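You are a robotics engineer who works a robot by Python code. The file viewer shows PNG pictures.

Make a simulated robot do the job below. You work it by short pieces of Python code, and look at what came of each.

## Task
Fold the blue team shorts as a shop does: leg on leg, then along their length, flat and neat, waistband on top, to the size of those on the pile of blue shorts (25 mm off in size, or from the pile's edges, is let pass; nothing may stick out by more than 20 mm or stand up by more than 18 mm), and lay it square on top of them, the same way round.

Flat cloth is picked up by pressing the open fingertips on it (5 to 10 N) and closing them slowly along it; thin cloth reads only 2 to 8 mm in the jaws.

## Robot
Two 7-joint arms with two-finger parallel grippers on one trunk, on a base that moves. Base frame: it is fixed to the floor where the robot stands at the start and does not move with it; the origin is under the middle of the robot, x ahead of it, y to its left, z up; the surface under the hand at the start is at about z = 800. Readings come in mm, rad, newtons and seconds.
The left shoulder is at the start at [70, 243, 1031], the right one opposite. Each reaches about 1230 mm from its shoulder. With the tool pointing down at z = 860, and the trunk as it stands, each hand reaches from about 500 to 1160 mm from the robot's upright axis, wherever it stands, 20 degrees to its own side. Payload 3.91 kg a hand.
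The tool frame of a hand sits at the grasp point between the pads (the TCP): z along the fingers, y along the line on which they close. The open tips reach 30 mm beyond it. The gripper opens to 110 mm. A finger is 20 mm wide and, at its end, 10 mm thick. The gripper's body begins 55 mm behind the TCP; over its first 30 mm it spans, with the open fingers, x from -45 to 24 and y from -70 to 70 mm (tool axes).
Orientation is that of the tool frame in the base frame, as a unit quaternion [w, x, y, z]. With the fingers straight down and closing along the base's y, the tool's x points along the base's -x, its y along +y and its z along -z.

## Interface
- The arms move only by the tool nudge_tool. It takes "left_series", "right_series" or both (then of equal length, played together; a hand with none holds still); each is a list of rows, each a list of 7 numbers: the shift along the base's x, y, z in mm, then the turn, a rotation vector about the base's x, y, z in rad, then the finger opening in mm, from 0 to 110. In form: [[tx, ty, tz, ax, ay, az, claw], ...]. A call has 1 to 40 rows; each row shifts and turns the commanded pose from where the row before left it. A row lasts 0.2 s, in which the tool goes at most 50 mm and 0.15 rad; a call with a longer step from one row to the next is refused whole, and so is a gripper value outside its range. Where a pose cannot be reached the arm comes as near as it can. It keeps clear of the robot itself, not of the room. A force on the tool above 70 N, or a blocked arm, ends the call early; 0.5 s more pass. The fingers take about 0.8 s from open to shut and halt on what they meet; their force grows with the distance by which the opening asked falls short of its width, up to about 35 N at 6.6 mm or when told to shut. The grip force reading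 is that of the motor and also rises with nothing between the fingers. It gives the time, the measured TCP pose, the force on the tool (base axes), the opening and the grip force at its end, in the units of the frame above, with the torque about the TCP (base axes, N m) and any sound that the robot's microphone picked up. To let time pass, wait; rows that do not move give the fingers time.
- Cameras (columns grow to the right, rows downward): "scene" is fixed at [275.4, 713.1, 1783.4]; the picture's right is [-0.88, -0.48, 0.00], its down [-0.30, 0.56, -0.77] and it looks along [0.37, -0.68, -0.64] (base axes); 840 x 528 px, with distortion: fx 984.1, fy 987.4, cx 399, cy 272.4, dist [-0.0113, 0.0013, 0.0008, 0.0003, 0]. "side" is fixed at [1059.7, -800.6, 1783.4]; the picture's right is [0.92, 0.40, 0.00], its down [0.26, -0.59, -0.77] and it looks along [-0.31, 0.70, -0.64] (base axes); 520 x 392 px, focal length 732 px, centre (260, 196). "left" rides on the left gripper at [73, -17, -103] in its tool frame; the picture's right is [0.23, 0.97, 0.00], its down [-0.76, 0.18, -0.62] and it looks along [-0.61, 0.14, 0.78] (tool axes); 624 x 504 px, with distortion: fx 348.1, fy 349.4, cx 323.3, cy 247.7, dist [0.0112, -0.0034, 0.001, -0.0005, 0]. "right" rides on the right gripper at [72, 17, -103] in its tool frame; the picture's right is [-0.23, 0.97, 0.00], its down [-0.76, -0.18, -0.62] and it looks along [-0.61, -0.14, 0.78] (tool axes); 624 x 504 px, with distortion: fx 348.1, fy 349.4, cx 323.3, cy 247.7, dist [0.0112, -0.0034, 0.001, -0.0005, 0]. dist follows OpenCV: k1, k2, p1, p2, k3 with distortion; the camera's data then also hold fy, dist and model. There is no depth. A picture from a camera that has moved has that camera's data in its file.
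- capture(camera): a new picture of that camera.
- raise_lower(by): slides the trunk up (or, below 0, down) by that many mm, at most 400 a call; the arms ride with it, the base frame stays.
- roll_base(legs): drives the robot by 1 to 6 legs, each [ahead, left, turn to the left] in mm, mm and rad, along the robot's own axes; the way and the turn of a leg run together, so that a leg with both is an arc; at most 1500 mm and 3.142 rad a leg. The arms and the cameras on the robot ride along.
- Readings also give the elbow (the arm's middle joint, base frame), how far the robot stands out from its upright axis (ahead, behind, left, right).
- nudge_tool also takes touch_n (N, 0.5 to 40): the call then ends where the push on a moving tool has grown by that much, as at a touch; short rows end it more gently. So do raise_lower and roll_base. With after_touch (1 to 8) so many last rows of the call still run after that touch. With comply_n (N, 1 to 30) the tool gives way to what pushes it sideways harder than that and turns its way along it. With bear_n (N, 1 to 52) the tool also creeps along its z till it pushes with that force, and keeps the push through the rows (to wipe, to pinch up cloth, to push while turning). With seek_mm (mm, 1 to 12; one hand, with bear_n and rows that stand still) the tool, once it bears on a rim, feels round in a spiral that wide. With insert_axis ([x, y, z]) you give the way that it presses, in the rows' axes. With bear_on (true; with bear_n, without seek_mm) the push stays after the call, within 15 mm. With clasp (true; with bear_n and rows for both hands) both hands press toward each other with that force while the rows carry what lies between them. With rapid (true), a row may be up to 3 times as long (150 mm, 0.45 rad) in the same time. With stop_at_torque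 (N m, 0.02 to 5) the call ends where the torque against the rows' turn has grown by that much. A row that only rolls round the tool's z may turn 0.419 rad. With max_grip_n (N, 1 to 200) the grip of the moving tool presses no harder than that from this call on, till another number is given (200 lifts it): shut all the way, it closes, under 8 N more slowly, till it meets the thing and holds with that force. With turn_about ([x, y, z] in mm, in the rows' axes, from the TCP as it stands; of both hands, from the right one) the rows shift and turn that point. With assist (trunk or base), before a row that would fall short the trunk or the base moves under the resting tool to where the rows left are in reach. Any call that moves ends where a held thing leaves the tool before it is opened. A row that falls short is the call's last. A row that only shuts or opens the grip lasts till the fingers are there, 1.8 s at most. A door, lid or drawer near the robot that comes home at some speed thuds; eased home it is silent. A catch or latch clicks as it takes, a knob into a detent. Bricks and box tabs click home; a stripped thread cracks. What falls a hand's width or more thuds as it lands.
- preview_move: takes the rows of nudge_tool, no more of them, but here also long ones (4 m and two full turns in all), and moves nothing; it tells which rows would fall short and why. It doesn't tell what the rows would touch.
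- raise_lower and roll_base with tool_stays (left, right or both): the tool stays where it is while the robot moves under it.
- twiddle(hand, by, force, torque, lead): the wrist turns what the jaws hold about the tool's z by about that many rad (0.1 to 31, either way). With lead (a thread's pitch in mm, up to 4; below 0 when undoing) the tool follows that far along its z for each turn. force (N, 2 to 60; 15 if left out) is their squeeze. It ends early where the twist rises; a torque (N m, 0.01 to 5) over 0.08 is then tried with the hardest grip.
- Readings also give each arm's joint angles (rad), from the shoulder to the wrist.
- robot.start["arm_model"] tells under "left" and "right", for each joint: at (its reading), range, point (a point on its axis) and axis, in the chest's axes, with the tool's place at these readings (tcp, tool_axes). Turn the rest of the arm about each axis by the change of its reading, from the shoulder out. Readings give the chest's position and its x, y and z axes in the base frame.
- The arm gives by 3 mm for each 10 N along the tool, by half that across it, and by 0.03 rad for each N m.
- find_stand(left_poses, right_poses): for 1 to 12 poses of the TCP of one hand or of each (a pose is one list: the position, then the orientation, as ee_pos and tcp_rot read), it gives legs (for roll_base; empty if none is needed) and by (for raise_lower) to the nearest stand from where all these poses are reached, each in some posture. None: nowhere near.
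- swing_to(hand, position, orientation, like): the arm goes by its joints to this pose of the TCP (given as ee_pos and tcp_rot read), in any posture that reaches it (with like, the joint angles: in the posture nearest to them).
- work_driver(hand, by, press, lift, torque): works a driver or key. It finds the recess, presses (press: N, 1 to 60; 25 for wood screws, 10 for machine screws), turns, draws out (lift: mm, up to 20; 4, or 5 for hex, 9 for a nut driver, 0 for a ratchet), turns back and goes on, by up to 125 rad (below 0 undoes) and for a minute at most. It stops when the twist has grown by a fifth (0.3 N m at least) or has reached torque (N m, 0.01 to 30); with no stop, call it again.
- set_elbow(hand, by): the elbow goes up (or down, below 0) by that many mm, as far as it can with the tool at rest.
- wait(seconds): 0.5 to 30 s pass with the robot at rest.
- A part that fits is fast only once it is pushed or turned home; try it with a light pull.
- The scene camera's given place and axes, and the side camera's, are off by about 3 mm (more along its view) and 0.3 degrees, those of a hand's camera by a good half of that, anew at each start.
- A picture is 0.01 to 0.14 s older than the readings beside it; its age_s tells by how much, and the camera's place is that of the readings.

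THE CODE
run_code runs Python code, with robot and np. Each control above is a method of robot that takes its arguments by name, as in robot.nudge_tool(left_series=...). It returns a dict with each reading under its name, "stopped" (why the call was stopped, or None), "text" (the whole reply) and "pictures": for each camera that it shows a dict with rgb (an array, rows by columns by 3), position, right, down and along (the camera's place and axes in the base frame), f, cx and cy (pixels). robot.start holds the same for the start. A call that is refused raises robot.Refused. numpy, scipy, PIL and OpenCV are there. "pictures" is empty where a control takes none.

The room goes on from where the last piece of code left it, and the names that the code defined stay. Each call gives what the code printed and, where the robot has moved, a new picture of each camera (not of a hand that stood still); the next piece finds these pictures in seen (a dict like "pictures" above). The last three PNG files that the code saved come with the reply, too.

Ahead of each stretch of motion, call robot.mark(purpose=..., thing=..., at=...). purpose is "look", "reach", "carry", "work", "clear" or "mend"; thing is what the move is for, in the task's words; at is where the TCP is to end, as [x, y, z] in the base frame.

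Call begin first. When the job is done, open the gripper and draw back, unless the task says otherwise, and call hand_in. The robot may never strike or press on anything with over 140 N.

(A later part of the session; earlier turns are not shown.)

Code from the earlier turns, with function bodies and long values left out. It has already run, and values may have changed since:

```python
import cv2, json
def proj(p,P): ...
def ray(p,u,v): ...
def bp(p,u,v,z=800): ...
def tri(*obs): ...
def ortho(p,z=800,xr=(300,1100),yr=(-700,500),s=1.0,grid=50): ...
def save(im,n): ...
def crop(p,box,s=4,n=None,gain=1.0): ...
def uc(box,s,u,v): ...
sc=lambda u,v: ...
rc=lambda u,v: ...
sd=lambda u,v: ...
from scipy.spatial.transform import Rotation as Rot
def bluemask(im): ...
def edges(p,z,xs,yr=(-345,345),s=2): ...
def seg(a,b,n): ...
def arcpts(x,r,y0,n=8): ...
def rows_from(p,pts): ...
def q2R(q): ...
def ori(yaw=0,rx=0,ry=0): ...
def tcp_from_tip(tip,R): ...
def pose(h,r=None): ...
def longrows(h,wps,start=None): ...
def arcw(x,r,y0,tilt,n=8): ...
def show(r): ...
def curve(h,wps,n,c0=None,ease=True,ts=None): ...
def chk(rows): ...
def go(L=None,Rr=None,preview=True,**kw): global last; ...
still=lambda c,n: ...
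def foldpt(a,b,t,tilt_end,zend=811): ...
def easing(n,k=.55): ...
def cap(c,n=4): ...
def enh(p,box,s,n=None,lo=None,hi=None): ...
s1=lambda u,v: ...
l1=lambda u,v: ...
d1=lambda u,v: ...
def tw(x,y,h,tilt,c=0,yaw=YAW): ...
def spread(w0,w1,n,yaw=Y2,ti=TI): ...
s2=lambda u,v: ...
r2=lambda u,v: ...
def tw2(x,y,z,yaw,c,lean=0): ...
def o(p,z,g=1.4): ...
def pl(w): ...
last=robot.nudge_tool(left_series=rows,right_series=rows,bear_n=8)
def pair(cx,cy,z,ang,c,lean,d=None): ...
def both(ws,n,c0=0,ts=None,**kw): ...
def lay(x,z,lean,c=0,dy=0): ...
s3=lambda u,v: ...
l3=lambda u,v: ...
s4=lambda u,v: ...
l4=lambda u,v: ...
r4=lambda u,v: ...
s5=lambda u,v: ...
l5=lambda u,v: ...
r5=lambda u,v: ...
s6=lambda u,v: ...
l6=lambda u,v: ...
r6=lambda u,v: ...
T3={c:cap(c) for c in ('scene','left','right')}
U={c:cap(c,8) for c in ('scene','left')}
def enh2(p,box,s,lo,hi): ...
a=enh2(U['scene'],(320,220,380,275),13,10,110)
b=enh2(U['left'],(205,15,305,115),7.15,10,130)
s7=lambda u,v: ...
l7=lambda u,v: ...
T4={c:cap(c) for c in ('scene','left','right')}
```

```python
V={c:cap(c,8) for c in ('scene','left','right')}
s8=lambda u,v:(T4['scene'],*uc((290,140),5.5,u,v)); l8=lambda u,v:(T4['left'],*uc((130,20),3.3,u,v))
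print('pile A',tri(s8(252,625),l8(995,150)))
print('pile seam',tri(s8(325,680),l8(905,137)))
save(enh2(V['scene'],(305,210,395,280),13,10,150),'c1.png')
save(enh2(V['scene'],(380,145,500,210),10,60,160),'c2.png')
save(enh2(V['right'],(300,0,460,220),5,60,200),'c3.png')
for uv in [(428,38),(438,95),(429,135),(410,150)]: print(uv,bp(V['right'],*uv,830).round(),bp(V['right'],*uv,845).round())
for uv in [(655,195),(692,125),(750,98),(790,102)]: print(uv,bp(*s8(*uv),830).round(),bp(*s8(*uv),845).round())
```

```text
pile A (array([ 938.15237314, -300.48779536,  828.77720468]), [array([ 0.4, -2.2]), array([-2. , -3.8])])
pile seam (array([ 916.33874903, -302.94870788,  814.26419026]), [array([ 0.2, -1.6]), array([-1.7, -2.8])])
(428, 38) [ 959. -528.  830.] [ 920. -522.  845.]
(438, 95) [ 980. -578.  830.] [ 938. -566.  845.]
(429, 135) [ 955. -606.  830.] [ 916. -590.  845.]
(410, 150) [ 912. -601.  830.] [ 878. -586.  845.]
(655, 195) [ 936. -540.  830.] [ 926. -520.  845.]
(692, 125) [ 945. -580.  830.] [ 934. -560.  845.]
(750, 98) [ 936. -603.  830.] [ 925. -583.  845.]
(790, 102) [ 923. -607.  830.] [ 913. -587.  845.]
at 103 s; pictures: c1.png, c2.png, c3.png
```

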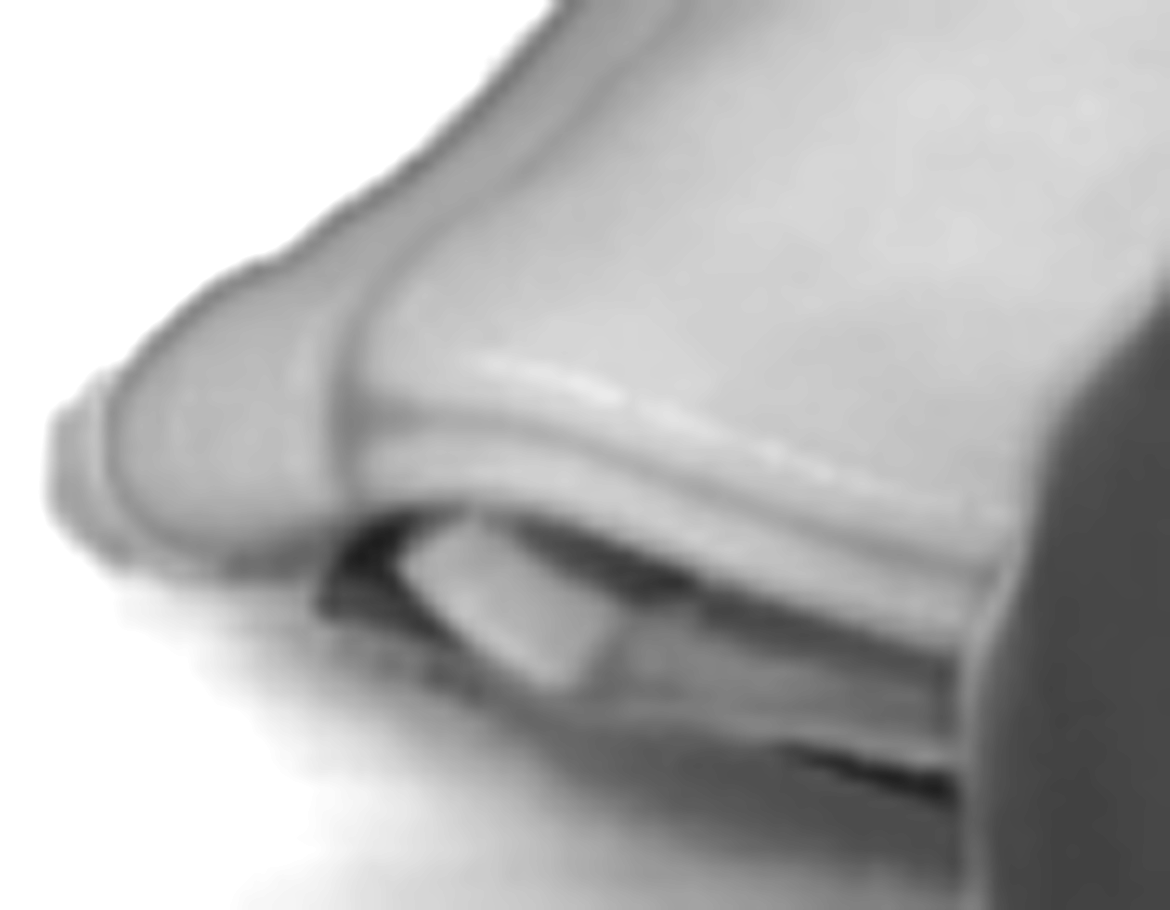

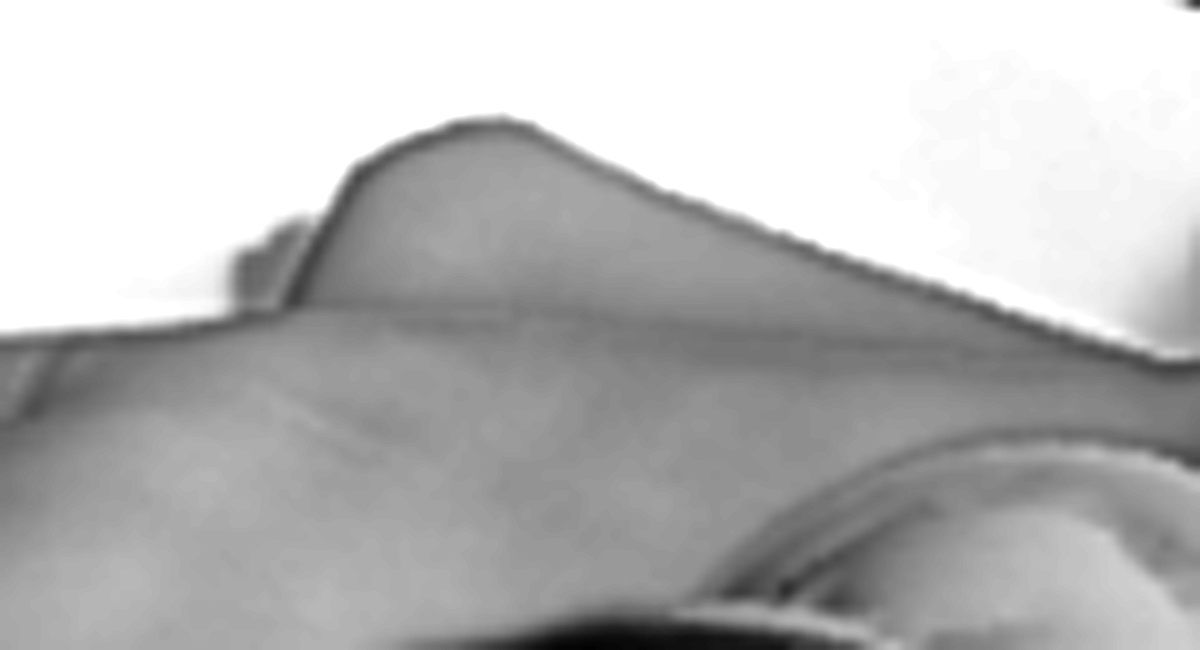

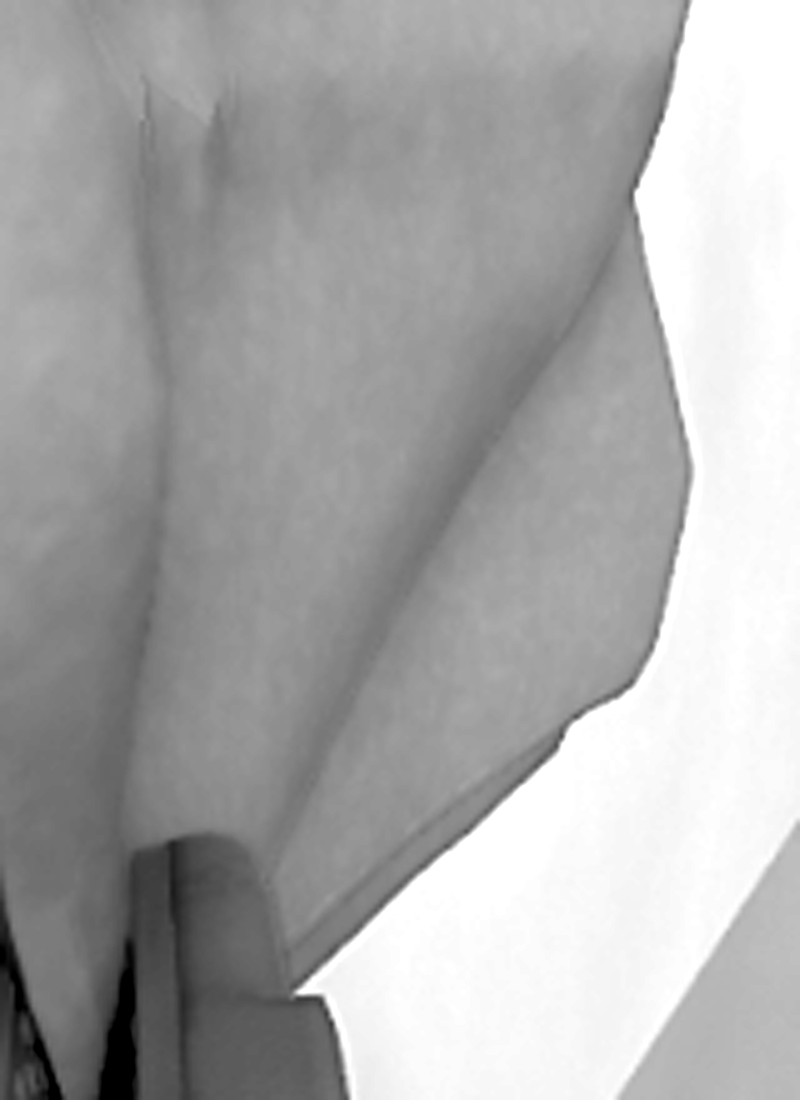

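```python
show(last)
r=both([lay(731,851,1.01,0,4),lay(721,840,1.03,0,4)],6)
T5={c:cap(c) for c in ('scene','left','right')}
enh(T5['scene'],(290,140,500,285),5.5,'c1.png')
enh(T5['left'],(130,20,500,300),3.3,'c2.png')
```

```text
left [721.3, -342.5, 878.0] [ 0.775 -0.752 -1.397] F [1.1, -0.3, 0.1] w 6.6 g 20.9
right [729.0, -549.2, 878.8] [ 0.78  -0.748 -1.399] F [0.1, -0.5, -0.5] w 7.8 g 27.5
t 96.2 stopped None base [3.0, 0.7, -0.0] chest [8.1, -6.7, 1030.7]
{'left_series': (np.float64(7.1), np.float64(0.01)), 'right_series': (np.float64(7.2), np.float64(0.01))}
left [695.3, -342.4, 855.8] [ 0.811 -0.779 -1.384] F [1.9, -0.5, 1.5] w 6.7 g 21.5
right [702.8, -549.6, 855.0] [ 0.816 -0.786 -1.38 ] F [0.5, -0.8, 0.0] w 7.8 g 26.4
t 104.5 stopped None base [3.0, 0.7, -0.0] chest [7.8, -6.7, 1030.6]
at 112 s; pictures: scene, right, left, side, c1.png, c2.png
```

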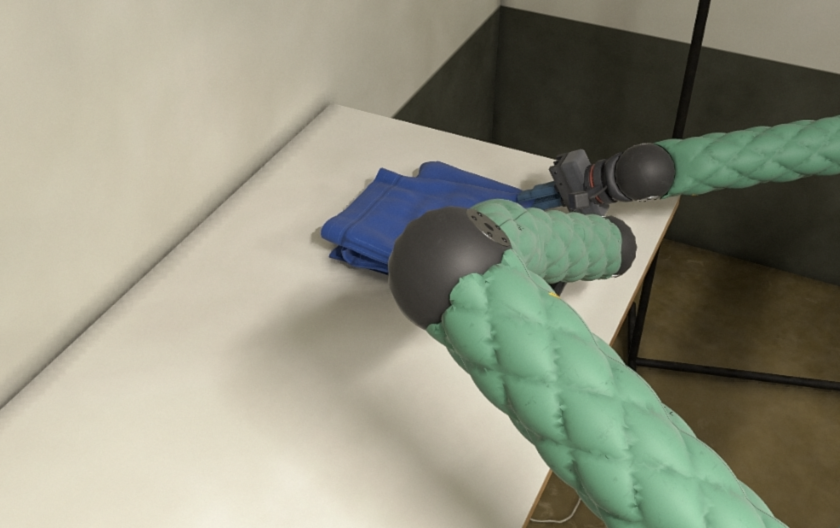

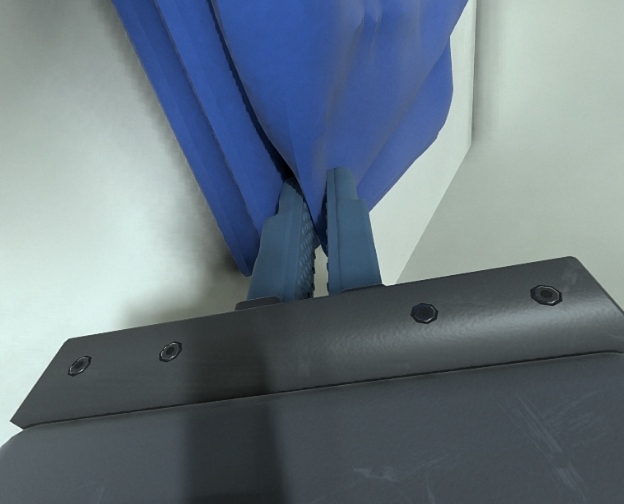

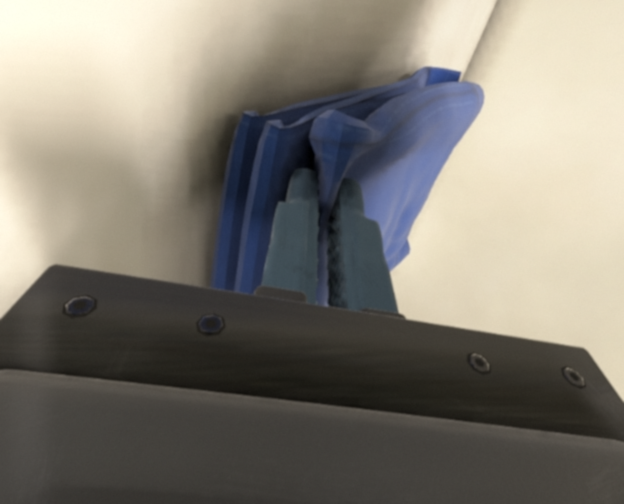

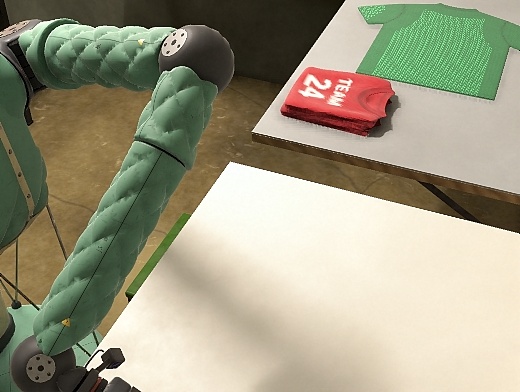

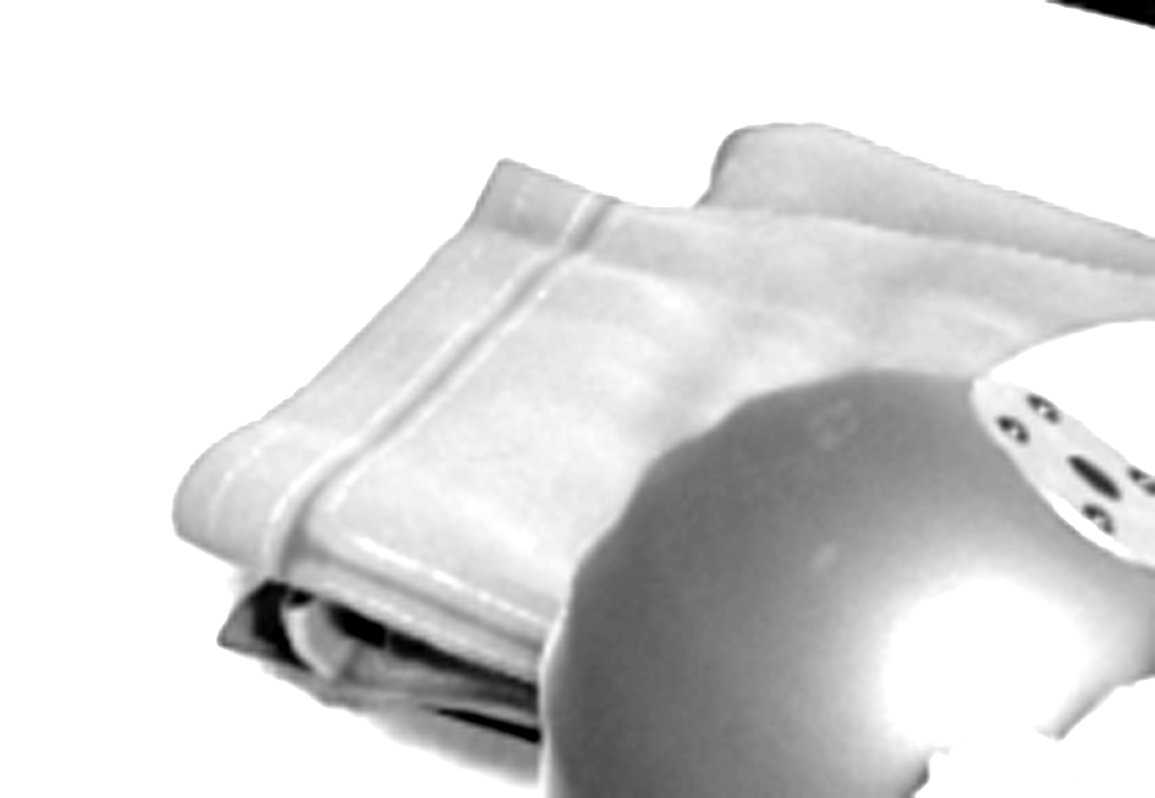

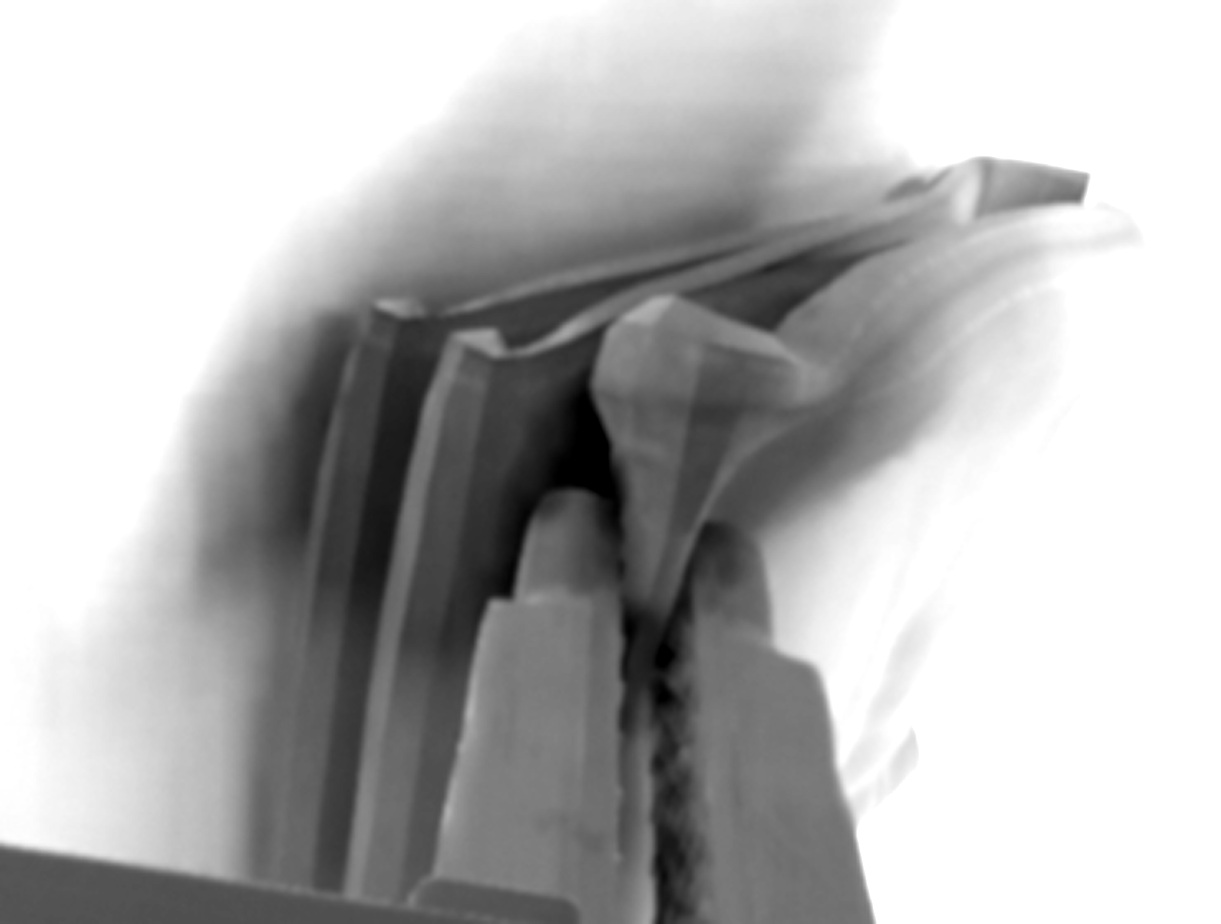

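```python
W={c:cap(c,8) for c in ('scene','left','right')}
s9=lambda u,v:(T5['scene'],*uc((290,140),5.5,u,v)); l9=lambda u,v:(T5['left'],*uc((130,20),3.3,u,v))
print('pile A',tri(s9(285,603),l9(1088,175)))
print('pile seam',tri(s9(332,678),l9(982,158)))
print('my outer waist corner',tri(s9(503,160),l9(917,745)))
print('my waist spine',tri(s9(175,520),l9(1135,222)))
save(enh2(W['scene'],(310,210,400,280),13,10,150),'c1.png')
save(enh2(W['scene'],(390,150,530,215),9,60,160),'c2.png')
save(enh2(W['right'],(330,0,480,230),5,60,200),'c3.png')
for uv in [(452,35),(452,60),(452,90),(446,122),(436,140)]: print(uv,bp(W['right'],*uv,832).round(),bp(W['right'],*uv,842).round())
for uv in [(695,207),(712,180),(725,135),(770,125),(825,127)]: print(uv,bp(*s9(*uv),832).round(),bp(*s9(*uv),842).round())
```

```text
pile A (array([ 926.91619655, -300.46051006,  838.61218919]), [array([ 0.3, -1. ]), array([-0.8, -1.8])])
pile seam (array([ 914.05145847, -303.29294518,  814.92166282]), [array([ 0.3, -1.2]), array([-1.1, -2.2])])
my outer waist corner (array([ 964.06389989, -489.40485508,  861.645997  ]), [array([-0.8,  1. ]), array([0.4, 1.8])])
my waist spine (array([ 968.24029229, -309.71603892,  848.00490982]), [array([ 0.5, -1.6]), array([-1.1, -2.7])])
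(452, 35) [ 955. -532.  832.] [ 917. -526.  842.]
(452, 60) [ 955. -551.  832.] [ 918. -543.  842.]
(452, 90) [ 956. -575.  832.] [ 919. -564.  842.]
(446, 122) [ 938. -597.  832.] [ 903. -584.  842.]
(436, 140) [ 909. -601.  832.] [ 876. -588.  842.]
(695, 207) [ 921. -537.  832.] [ 914. -524.  842.]
(712, 180) [ 923. -553.  832.] [ 916. -540.  842.]
(725, 135) [ 931. -578.  832.] [ 925. -564.  842.]
(770, 125) [ 921. -590.  832.] [ 915. -576.  842.]
(825, 127) [ 906. -597.  832.] [ 899. -583.  842.]
at 115 s; pictures: c1.png, c2.png, c3.png
```

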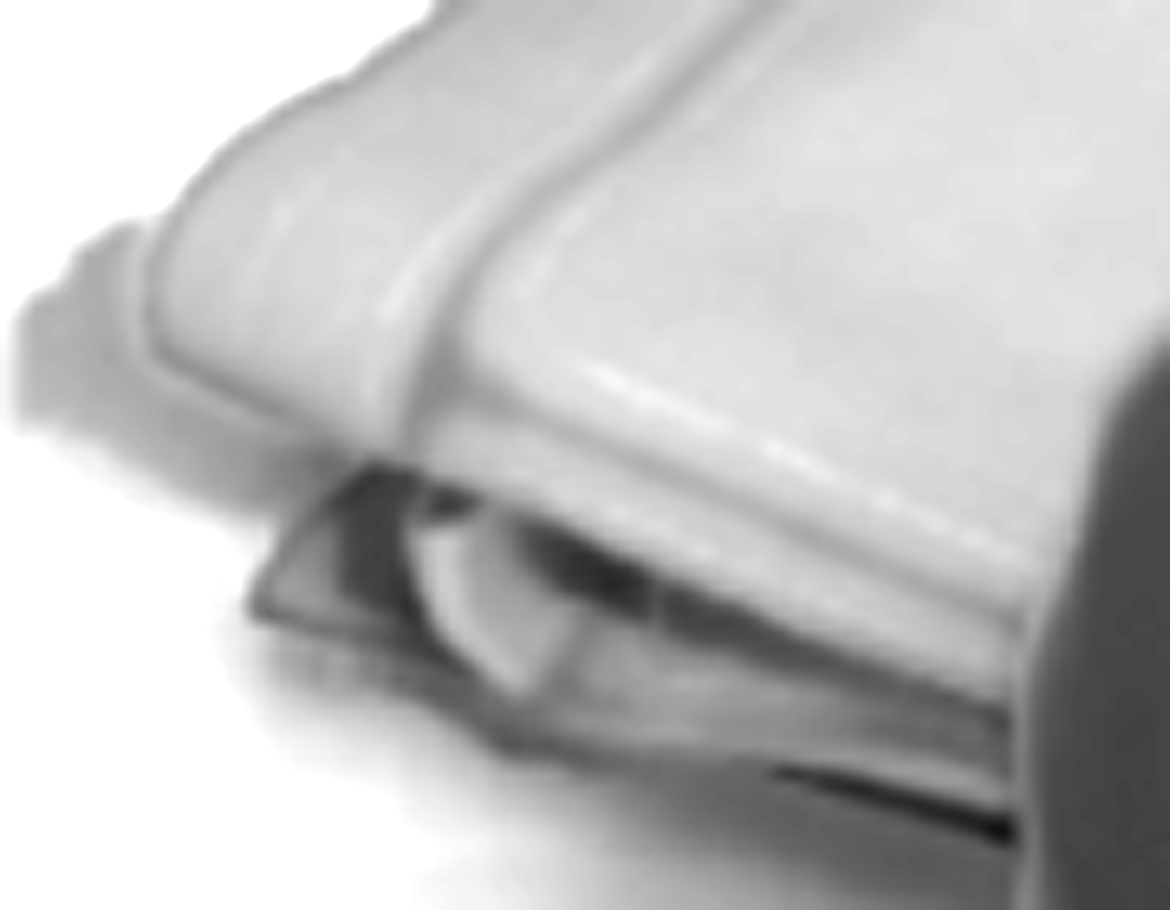

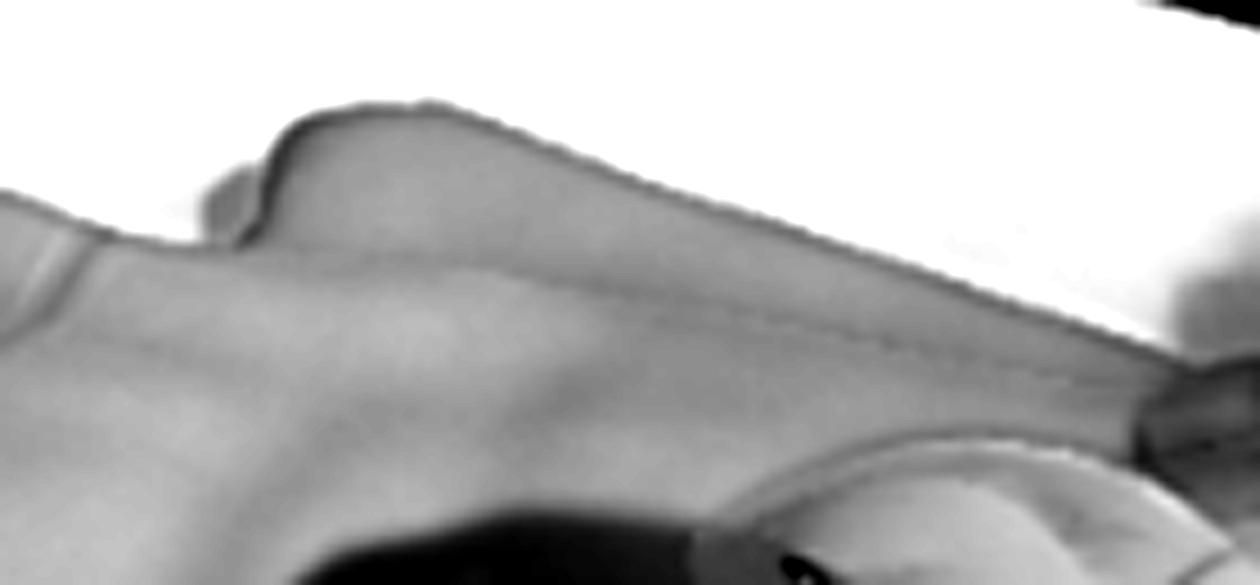

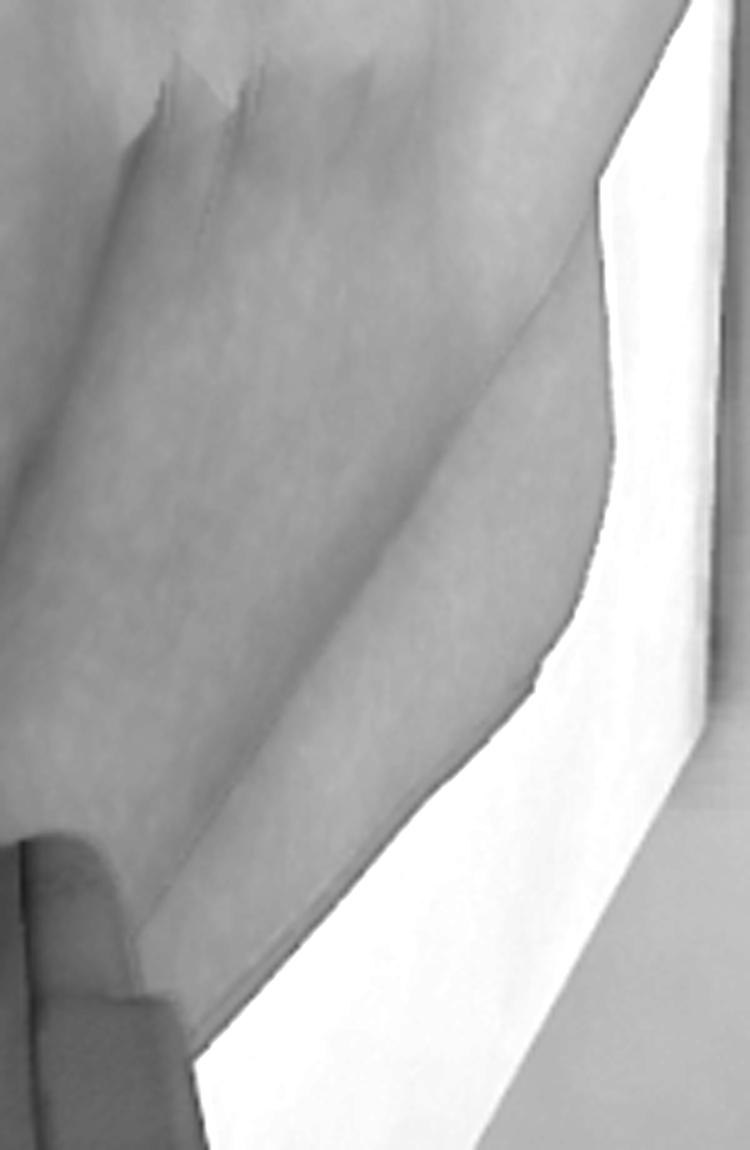

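```python
robot.mark(purpose='clear',thing='folded blue team shorts',at=[660,-343,870])
ws=[lay(720,841.5,1.03,16,4),lay(716,844,1.03,24,4),lay(708,846,1.03,30,4),lay(697,849,1.03,32,4),lay(684,855,1.03,34,4)]
r=go([w[0] for w in ws],[w[1] for w in ws])
def sidep(h,x,y,z,turn,lean,c):
    R=Rot.from_rotvec([0,0,turn])*ori(-np.pi/2,0,-lean)
    return (tcp_from_tip([x,y,z],R),R,c)
robot.mark(purpose='mend',thing='pile of blue shorts: free its upturned waistband',at=[950,-225,895])
L=curve('left',[sidep('l',680,-325,895,-.15,1.0,36),sidep('l',790,-250,915,-.8,.95,40),sidep('l',950,-245,885,-np.pi/2,1.0,44)],18,c0=34,ts=[0,.14,.55,1])
Rr=curve('right',[sidep('r',688,-570,895,.2,1.0,36),sidep('r',775,-650,910,.85,.95,40),sidep('r',915,-660,880,np.pi/2,1.0,44)],18,c0=34,ts=[0,.14,.55,1])
r=go(L,Rr)
```

```text
{'left_series': (np.float64(14.3), np.float64(0.004)), 'right_series': (np.float64(14.3), np.float64(0.005))}
left [657.6, -344.1, 869.9] [ 0.819 -0.789 -1.378] F [0.2, -0.3, 0.1] w 34.4 g 0.1
right [666.3, -550.7, 870.3] [ 0.809 -0.782 -1.387] F [0.1, -0.9, -0.3] w 33.7 g 0.1
t 116.3 stopped None base [3.0, 0.7, -0.0] chest [6.6, -6.8, 1029.2]
{'left_series': (np.float64(31.2), np.float64(0.119)), 'right_series': (np.float64(27.5), np.float64(0.112))}
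NOT MOVED: right hand would fall short: row 16, 17, 18 (row 16: joint 6, 7 at its end (1 is at the shoulder); short by 6.0 mm and 0.017 rad; another posture of the arm reaches the last pose; with assist the robot looks for a place from which the rows are in reach)
at 116 s; pictures: scene, right, left, side
```

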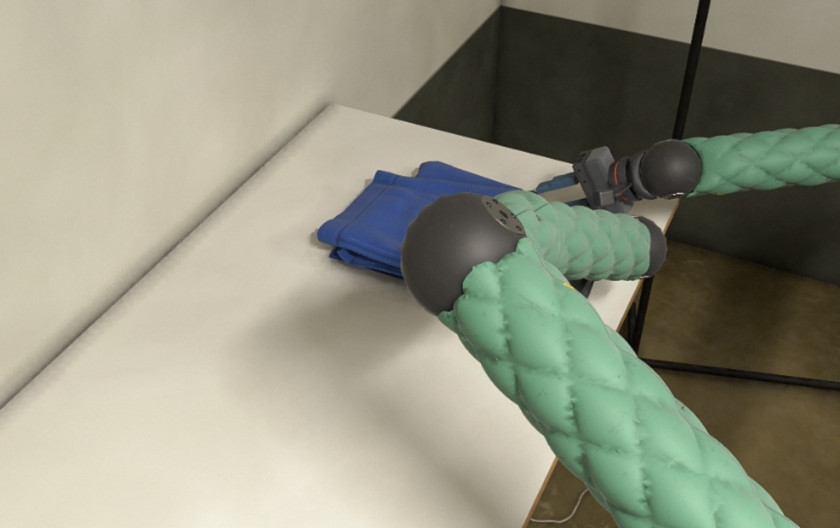

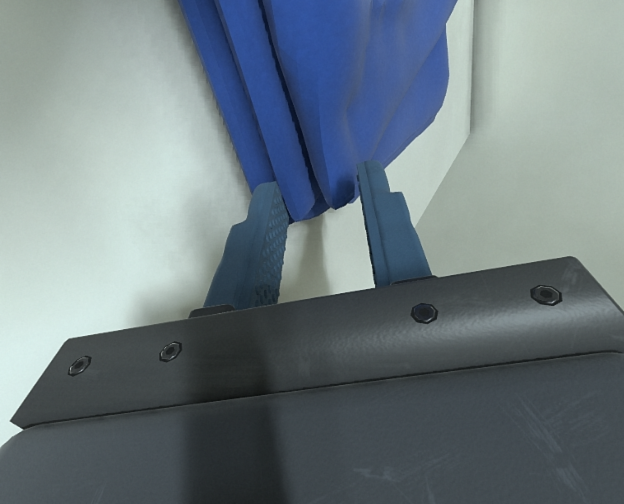

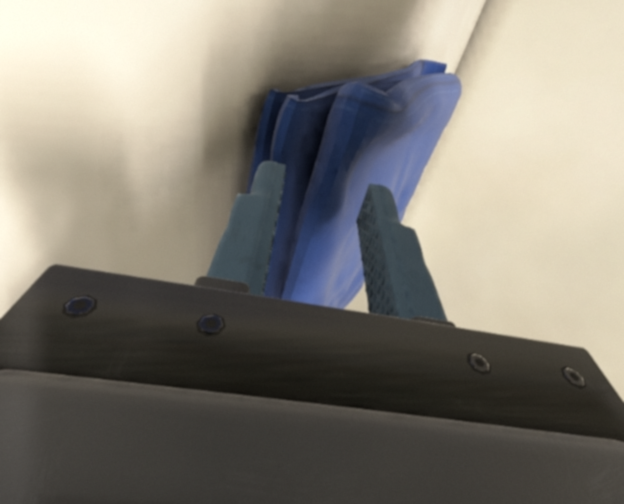

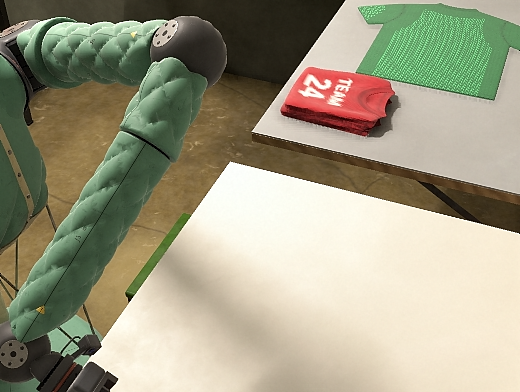

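```python
print(last['left_joint angles'],last['right_joint angles'],last['right_elbow'])
for turn,lean in ((np.pi/2,1.0),(1.4,1.0),(1.25,1.0),(np.pi/2,.85)):
    ws=[sidep('r',688,-570,895,.2,1.0,36),sidep('r',775,-630,910,.7,.95,40),sidep('r',900,-630,885,min(turn,1.2),lean,44),sidep('r',965,-530,855,turn,lean,44),sidep('r',965,-470,845,turn,lean,44),sidep('r',962,-470,890,turn,lean,44)]
    print(turn,lean,robot.preview_move(right_series=longrows('right',ws))['text'])
ws=[sidep('l',680,-325,895,-.15,1.0,36),sidep('l',790,-250,915,-.8,.95,40),sidep('l',950,-245,885,-np.pi/2,1.0,44),sidep('l',965,-290,848,-np.pi/2,1.05,44),sidep('l',965,-340,845,-np.pi/2,1.05,44),sidep('l',962,-340,890,-np.pi/2,1.05,44)]
print(robot.preview_move(left_series=longrows('left',ws))['text'])
```

```text
[2.0, -0.243, -2.007, 1.754, 0.953, -1.48, 0.623] [1.827, 1.667, -1.93, 2.222, -2.407, 0.688, -0.66] [57.0, -784.0, 1013.0]
1.5707963267948966 1.0 right hand would fall short: row 4, 5 (row 4: joint 7 at its end (1 is at the shoulder); short by 31.0 mm and 0.087 rad; another posture of the arm reaches the last pose; with assist the robot looks for a place from which the rows are in reach)
1.4 1.0 every row is in reach
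1.25 1.0 every row is in reach
1.5707963267948966 0.85 right hand would fall short: row 4, 5 (row 4: joint 7 at its end (1 is at the shoulder); short by 28.0 mm and 0.087 rad; another posture of the arm reaches the last pose; with assist the robot looks for a place from which the rows are in reach)
every row is in reach
at 116 s; pictures: scene, side
```

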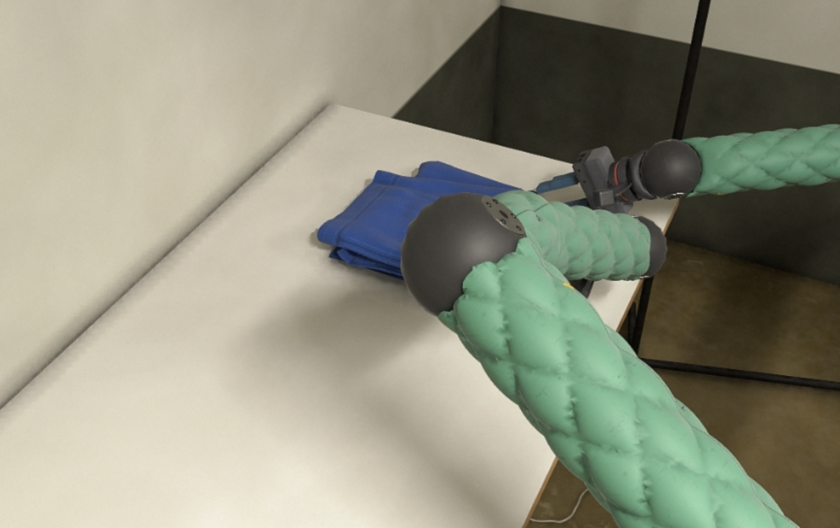

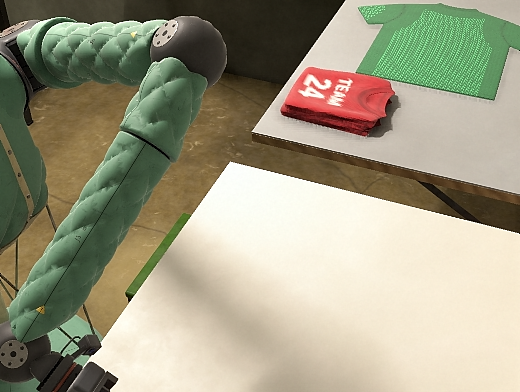

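```python
robot.mark(purpose='mend',thing='pile of blue shorts: free its upturned waistband',at=[960,-225,895])
L=curve('left',[sidep('l',680,-325,895,-.15,1.0,36),sidep('l',790,-250,915,-.8,.95,40),sidep('l',960,-250,878,-np.pi/2,1.0,44)],18,c0=34,ts=[0,.14,.55,1])
Rr=curve('right',[sidep('r',688,-570,895,.2,1.0,36),sidep('r',775,-630,910,.7,.95,40),sidep('r',925,-622,880,1.22,1.0,44)],18,c0=34,ts=[0,.14,.55,1])
r=go(L,Rr)
```

```text
{'left_series': (np.float64(31.2), np.float64(0.119)), 'right_series': (np.float64(24.4), np.float64(0.087))}
left [960.9, -224.4, 895.6] [-0.003 -1.497 -2.758] F [1.1, 0.9, 0.0] w 43.4 g 0.1
right [916.6, -646.2, 896.5] [ 0.989 -0.174 -0.318] F [-1.2, -0.2, -0.2] w 42.7 g 0.1
t 121.2 stopped None base [3.0, 0.7, -0.0] chest [11.3, -5.3, 1030.7]
at 121 s; pictures: scene, right, left, side
```

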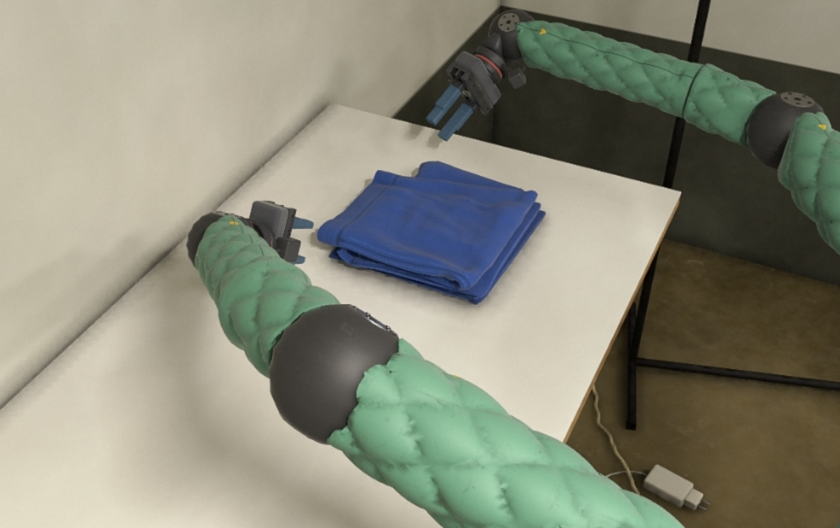

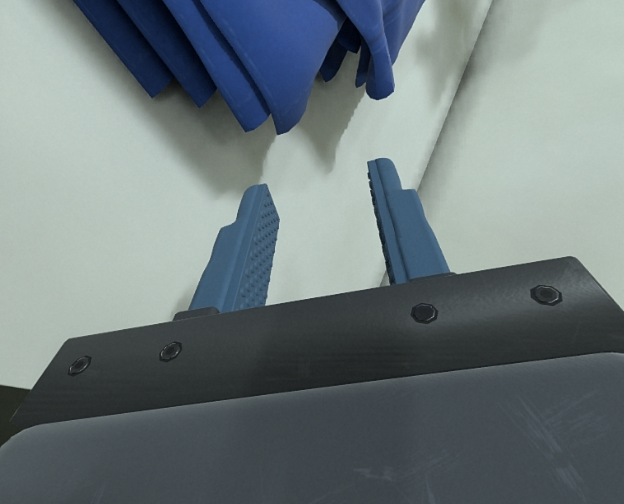

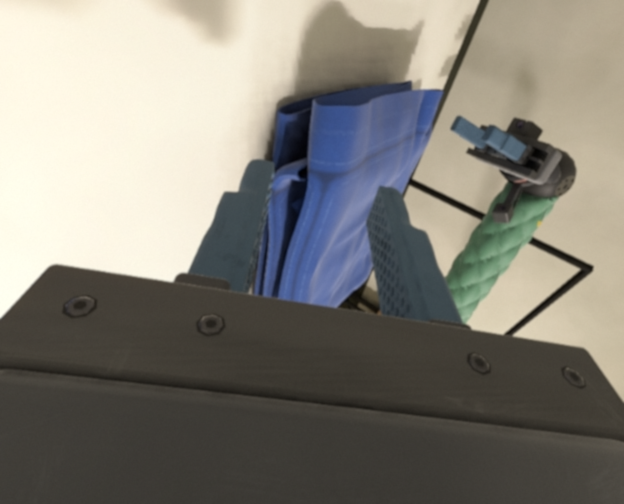

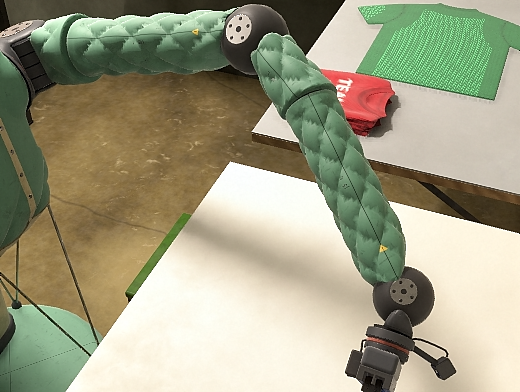

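```python
X={c:cap(c,6) for c in ('scene','left','right')}
def gam(p,box,s,g=.6,rot=0):
    im=cv2.resize(p['rgb'][box[1]:box[3],box[0]:box[2]],None,fx=s,fy=s,interpolation=cv2.INTER_CUBIC).astype(float)/255
    return np.rot90((np.clip(im,0,1)**g*255).astype(np.uint8),rot).copy()
save(gam(X['scene'],(305,150,560,315),5.2,.7),'c1.png')
save(gam(X['right'],(110,0,440,150),4.2,.55),'c2.png')
save(gam(X['left'],(240,70,460,315),4.5,.6),'c3.png')
print(X['right']['position'],X['left']['position'])
```

```text
[ 821.9 -694.   965.6] [1034.5 -129.5  938.1]
at 121 s; pictures: c1.png, c2.png, c3.png
```

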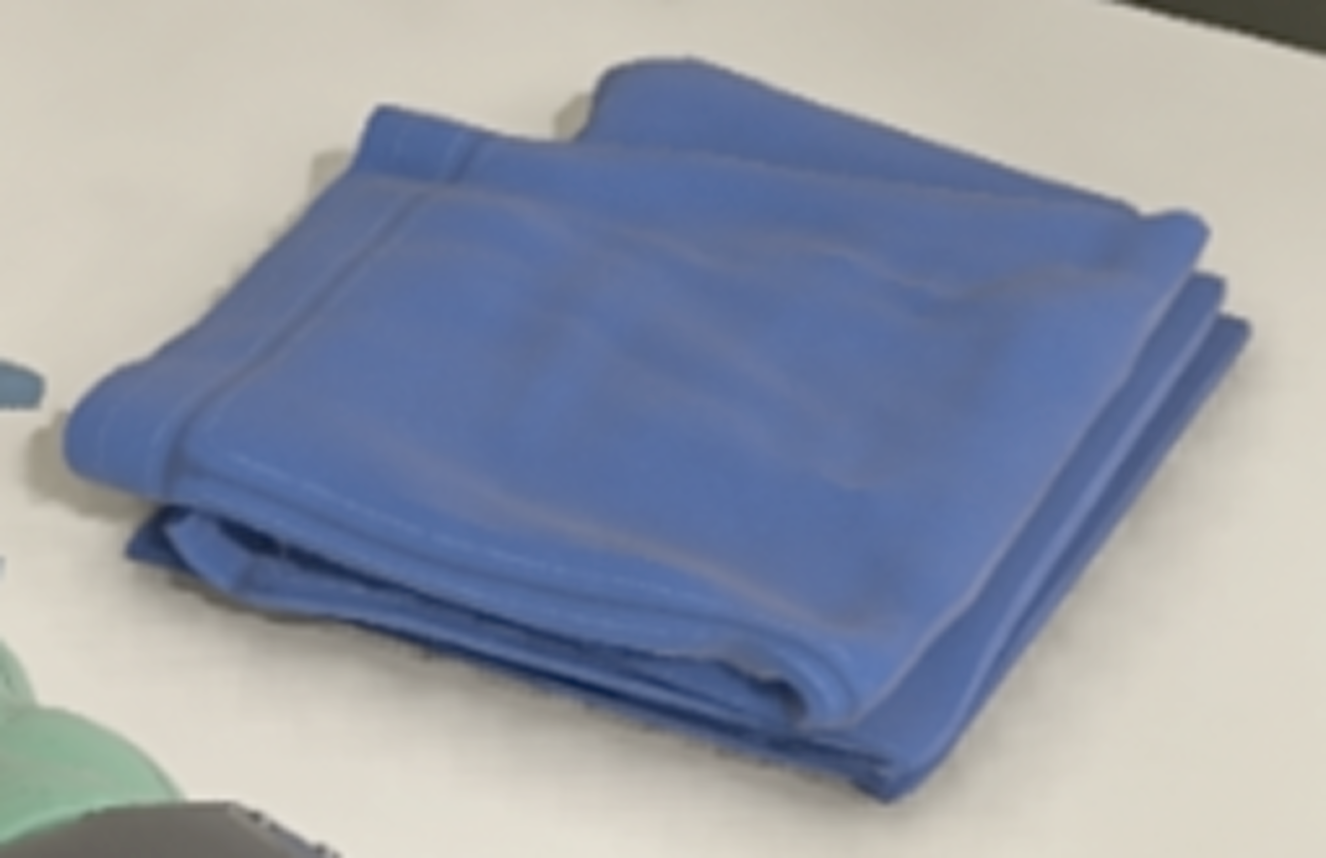

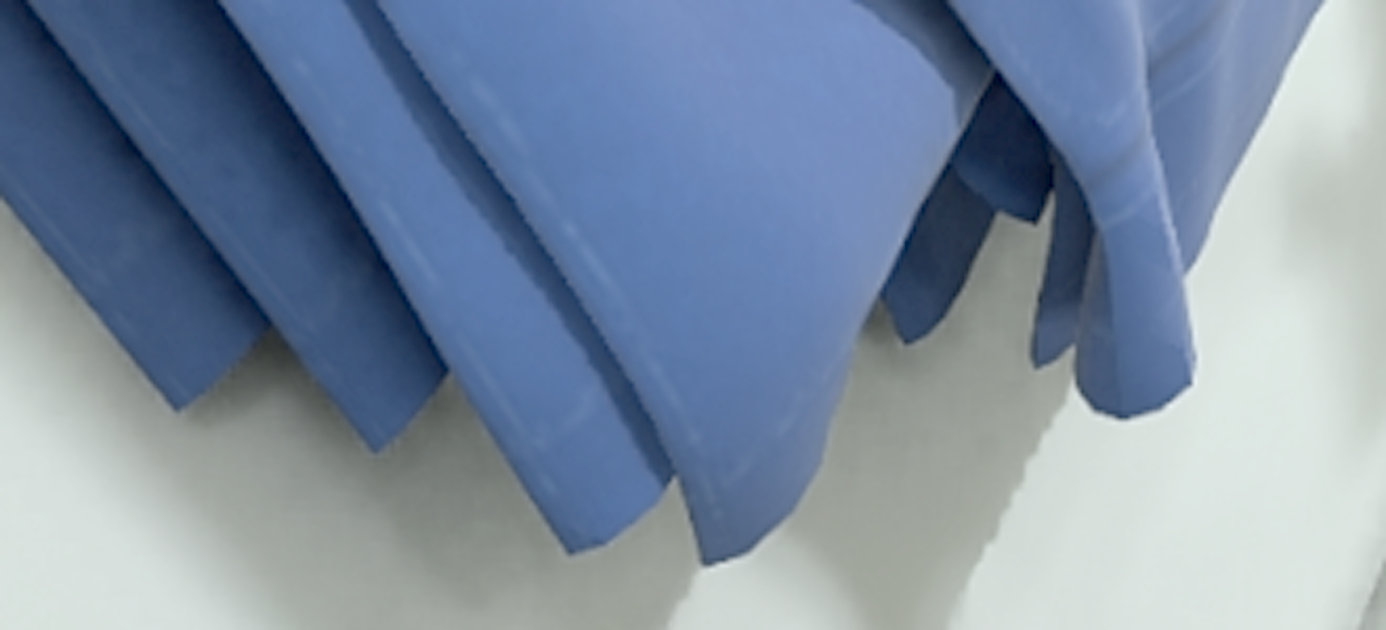

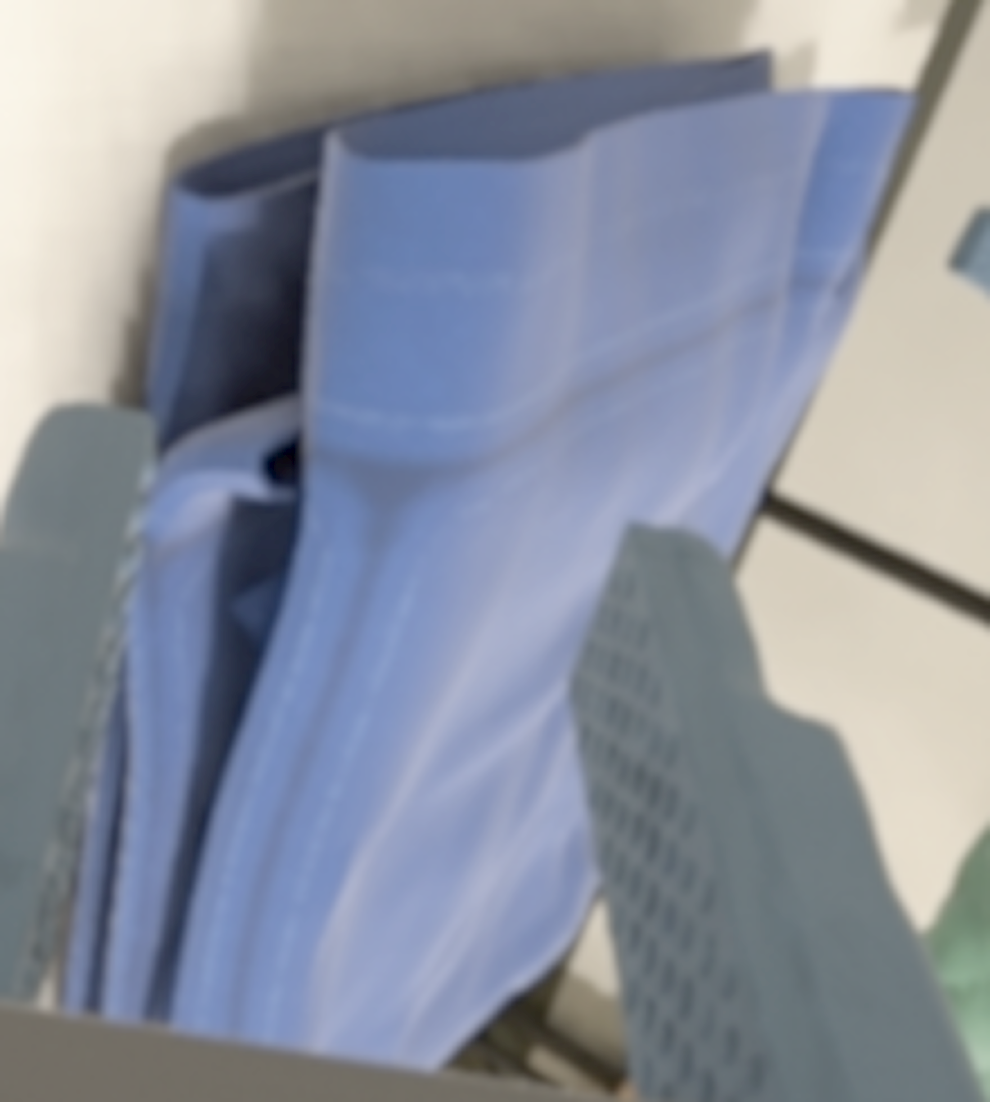

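```python
sX=lambda u,v:(X['scene'],*uc((305,150),5.2,u,v)); rX=lambda u,v:(X['right'],*uc((110,0),4.2,u,v)); lX=lambda u,v:(X['left'],*uc((240,70),4.5,u,v))
print('outer waist top',tri(sX(380,107),lX(915,93)),tri(lX(915,93),rX(1120,415)))
print('outer waist low',tri(lX(770,52),rX(1038,365)))
print('outer seam',tri(lX(858,270),rX(1080,190)))
print('pile band B',[bp(*rX(1035,222),z).round() for z in (830,840)],'pile low B',bp(*rX(908,343),806).round())
print('spine seam node',tri(sX(178,468),lX(385,480)))
print('spine top edge',tri(sX(66,440),lX(430,160)),tri(sX(72,468),lX(335,135)))
print('pile band A',tri(sX(168,525),lX(297,400)))
for z in (820,830): print(z,'hems',bp(*rX(572,552),z).round(),bp(*rX(705,565),z).round())
print('hem pile',bp(*rX(178,410),810).round(),bp(*rX(376,452),815).round())
print('inner hem top',tri(sX(690,59),rX(640,380)))
```

```text
outer waist top (array([ 972.27063811, -494.03896205,  856.84576622]), [array([-0.2, -0.7]), array([-1.4,  0.5])]) (array([ 966.80273779, -517.80003295,  850.98271118]), [array([-2.5,  1.7]), array([2.6, 3.3])])
outer waist low (array([ 969.6860916 , -497.31676311,  823.91291143]), [array([-0.1,  0.1]), array([0.1, 0.2])])
outer seam (array([ 928.30106608, -518.92788604,  855.91901604]), [array([-1.,  1.]), array([1.1, 2.4])])
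pile band B [array([ 946., -493.,  830.]), array([ 937., -508.,  840.])] pile low B [ 957. -505.  806.]
spine seam node (array([ 935.87344474, -307.65506349,  849.80305628]), [array([ 0.1, -1.3]), array([-3. ,  0.2])])
spine top edge (array([ 977.17785597, -309.80227236,  843.65775581]), [array([ 0. , -1.2]), array([-3.2,  0.3])]) (array([ 975.90726853, -310.1281107 ,  831.14568259]), [array([ 0.1, -0.1]), array([-0.2,  0. ])])
pile band A (array([ 939.50028167, -306.93598747,  830.76655495]), [array([ 0.2, -3. ]), array([-7.3,  0.3])])
820 hems [ 917. -597.  820.] [ 935. -580.  820.]
830 hems [ 910. -604.  830.] [ 927. -588.  830.]
hem pile [ 877. -619.  810.] [ 893. -607.  815.]
inner hem top (array([ 902.85866741, -587.48376827,  839.44746938]), [array([1.4, 1.2]), array([5.5, 4.5])])
at 121 s; pictures: none, as the robot has not moved
```

```python
robot.mark(purpose='mend',thing='blue team shorts waistband: lift it off the upturned band of the pile',at=[967,-314,862])
L=curve('left',[sidep('l',967,-288,853,-np.pi/2,1.2,56),sidep('l',967,-342,850.5,-np.pi/2,1.2,56)],9,c0=44,ts=[0,.5,1])
r=go(L,None)
Y={c:cap(c,4) for c in ('scene','left')}
save(gam(Y['left'],(220,40,470,315),4,.6),'c1.png')
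```

```text
{'left_series': (np.float64(13.6), np.float64(0.056))}
left [966.9, -314.9, 860.3] [-0.003  1.771  2.585] F [1.1, 0.6, -0.3] w 54.7 g 0.0
right [916.6, -646.4, 896.1] [ 0.989 -0.174 -0.318] F [-1.1, -0.4, -0.4] w 42.7 g 0.2
t 124.0 stopped None base [3.0, 0.7, -0.0] chest [11.6, -5.8, 1029.7]
at 124 s; pictures: scene, left, side, c1.png
```

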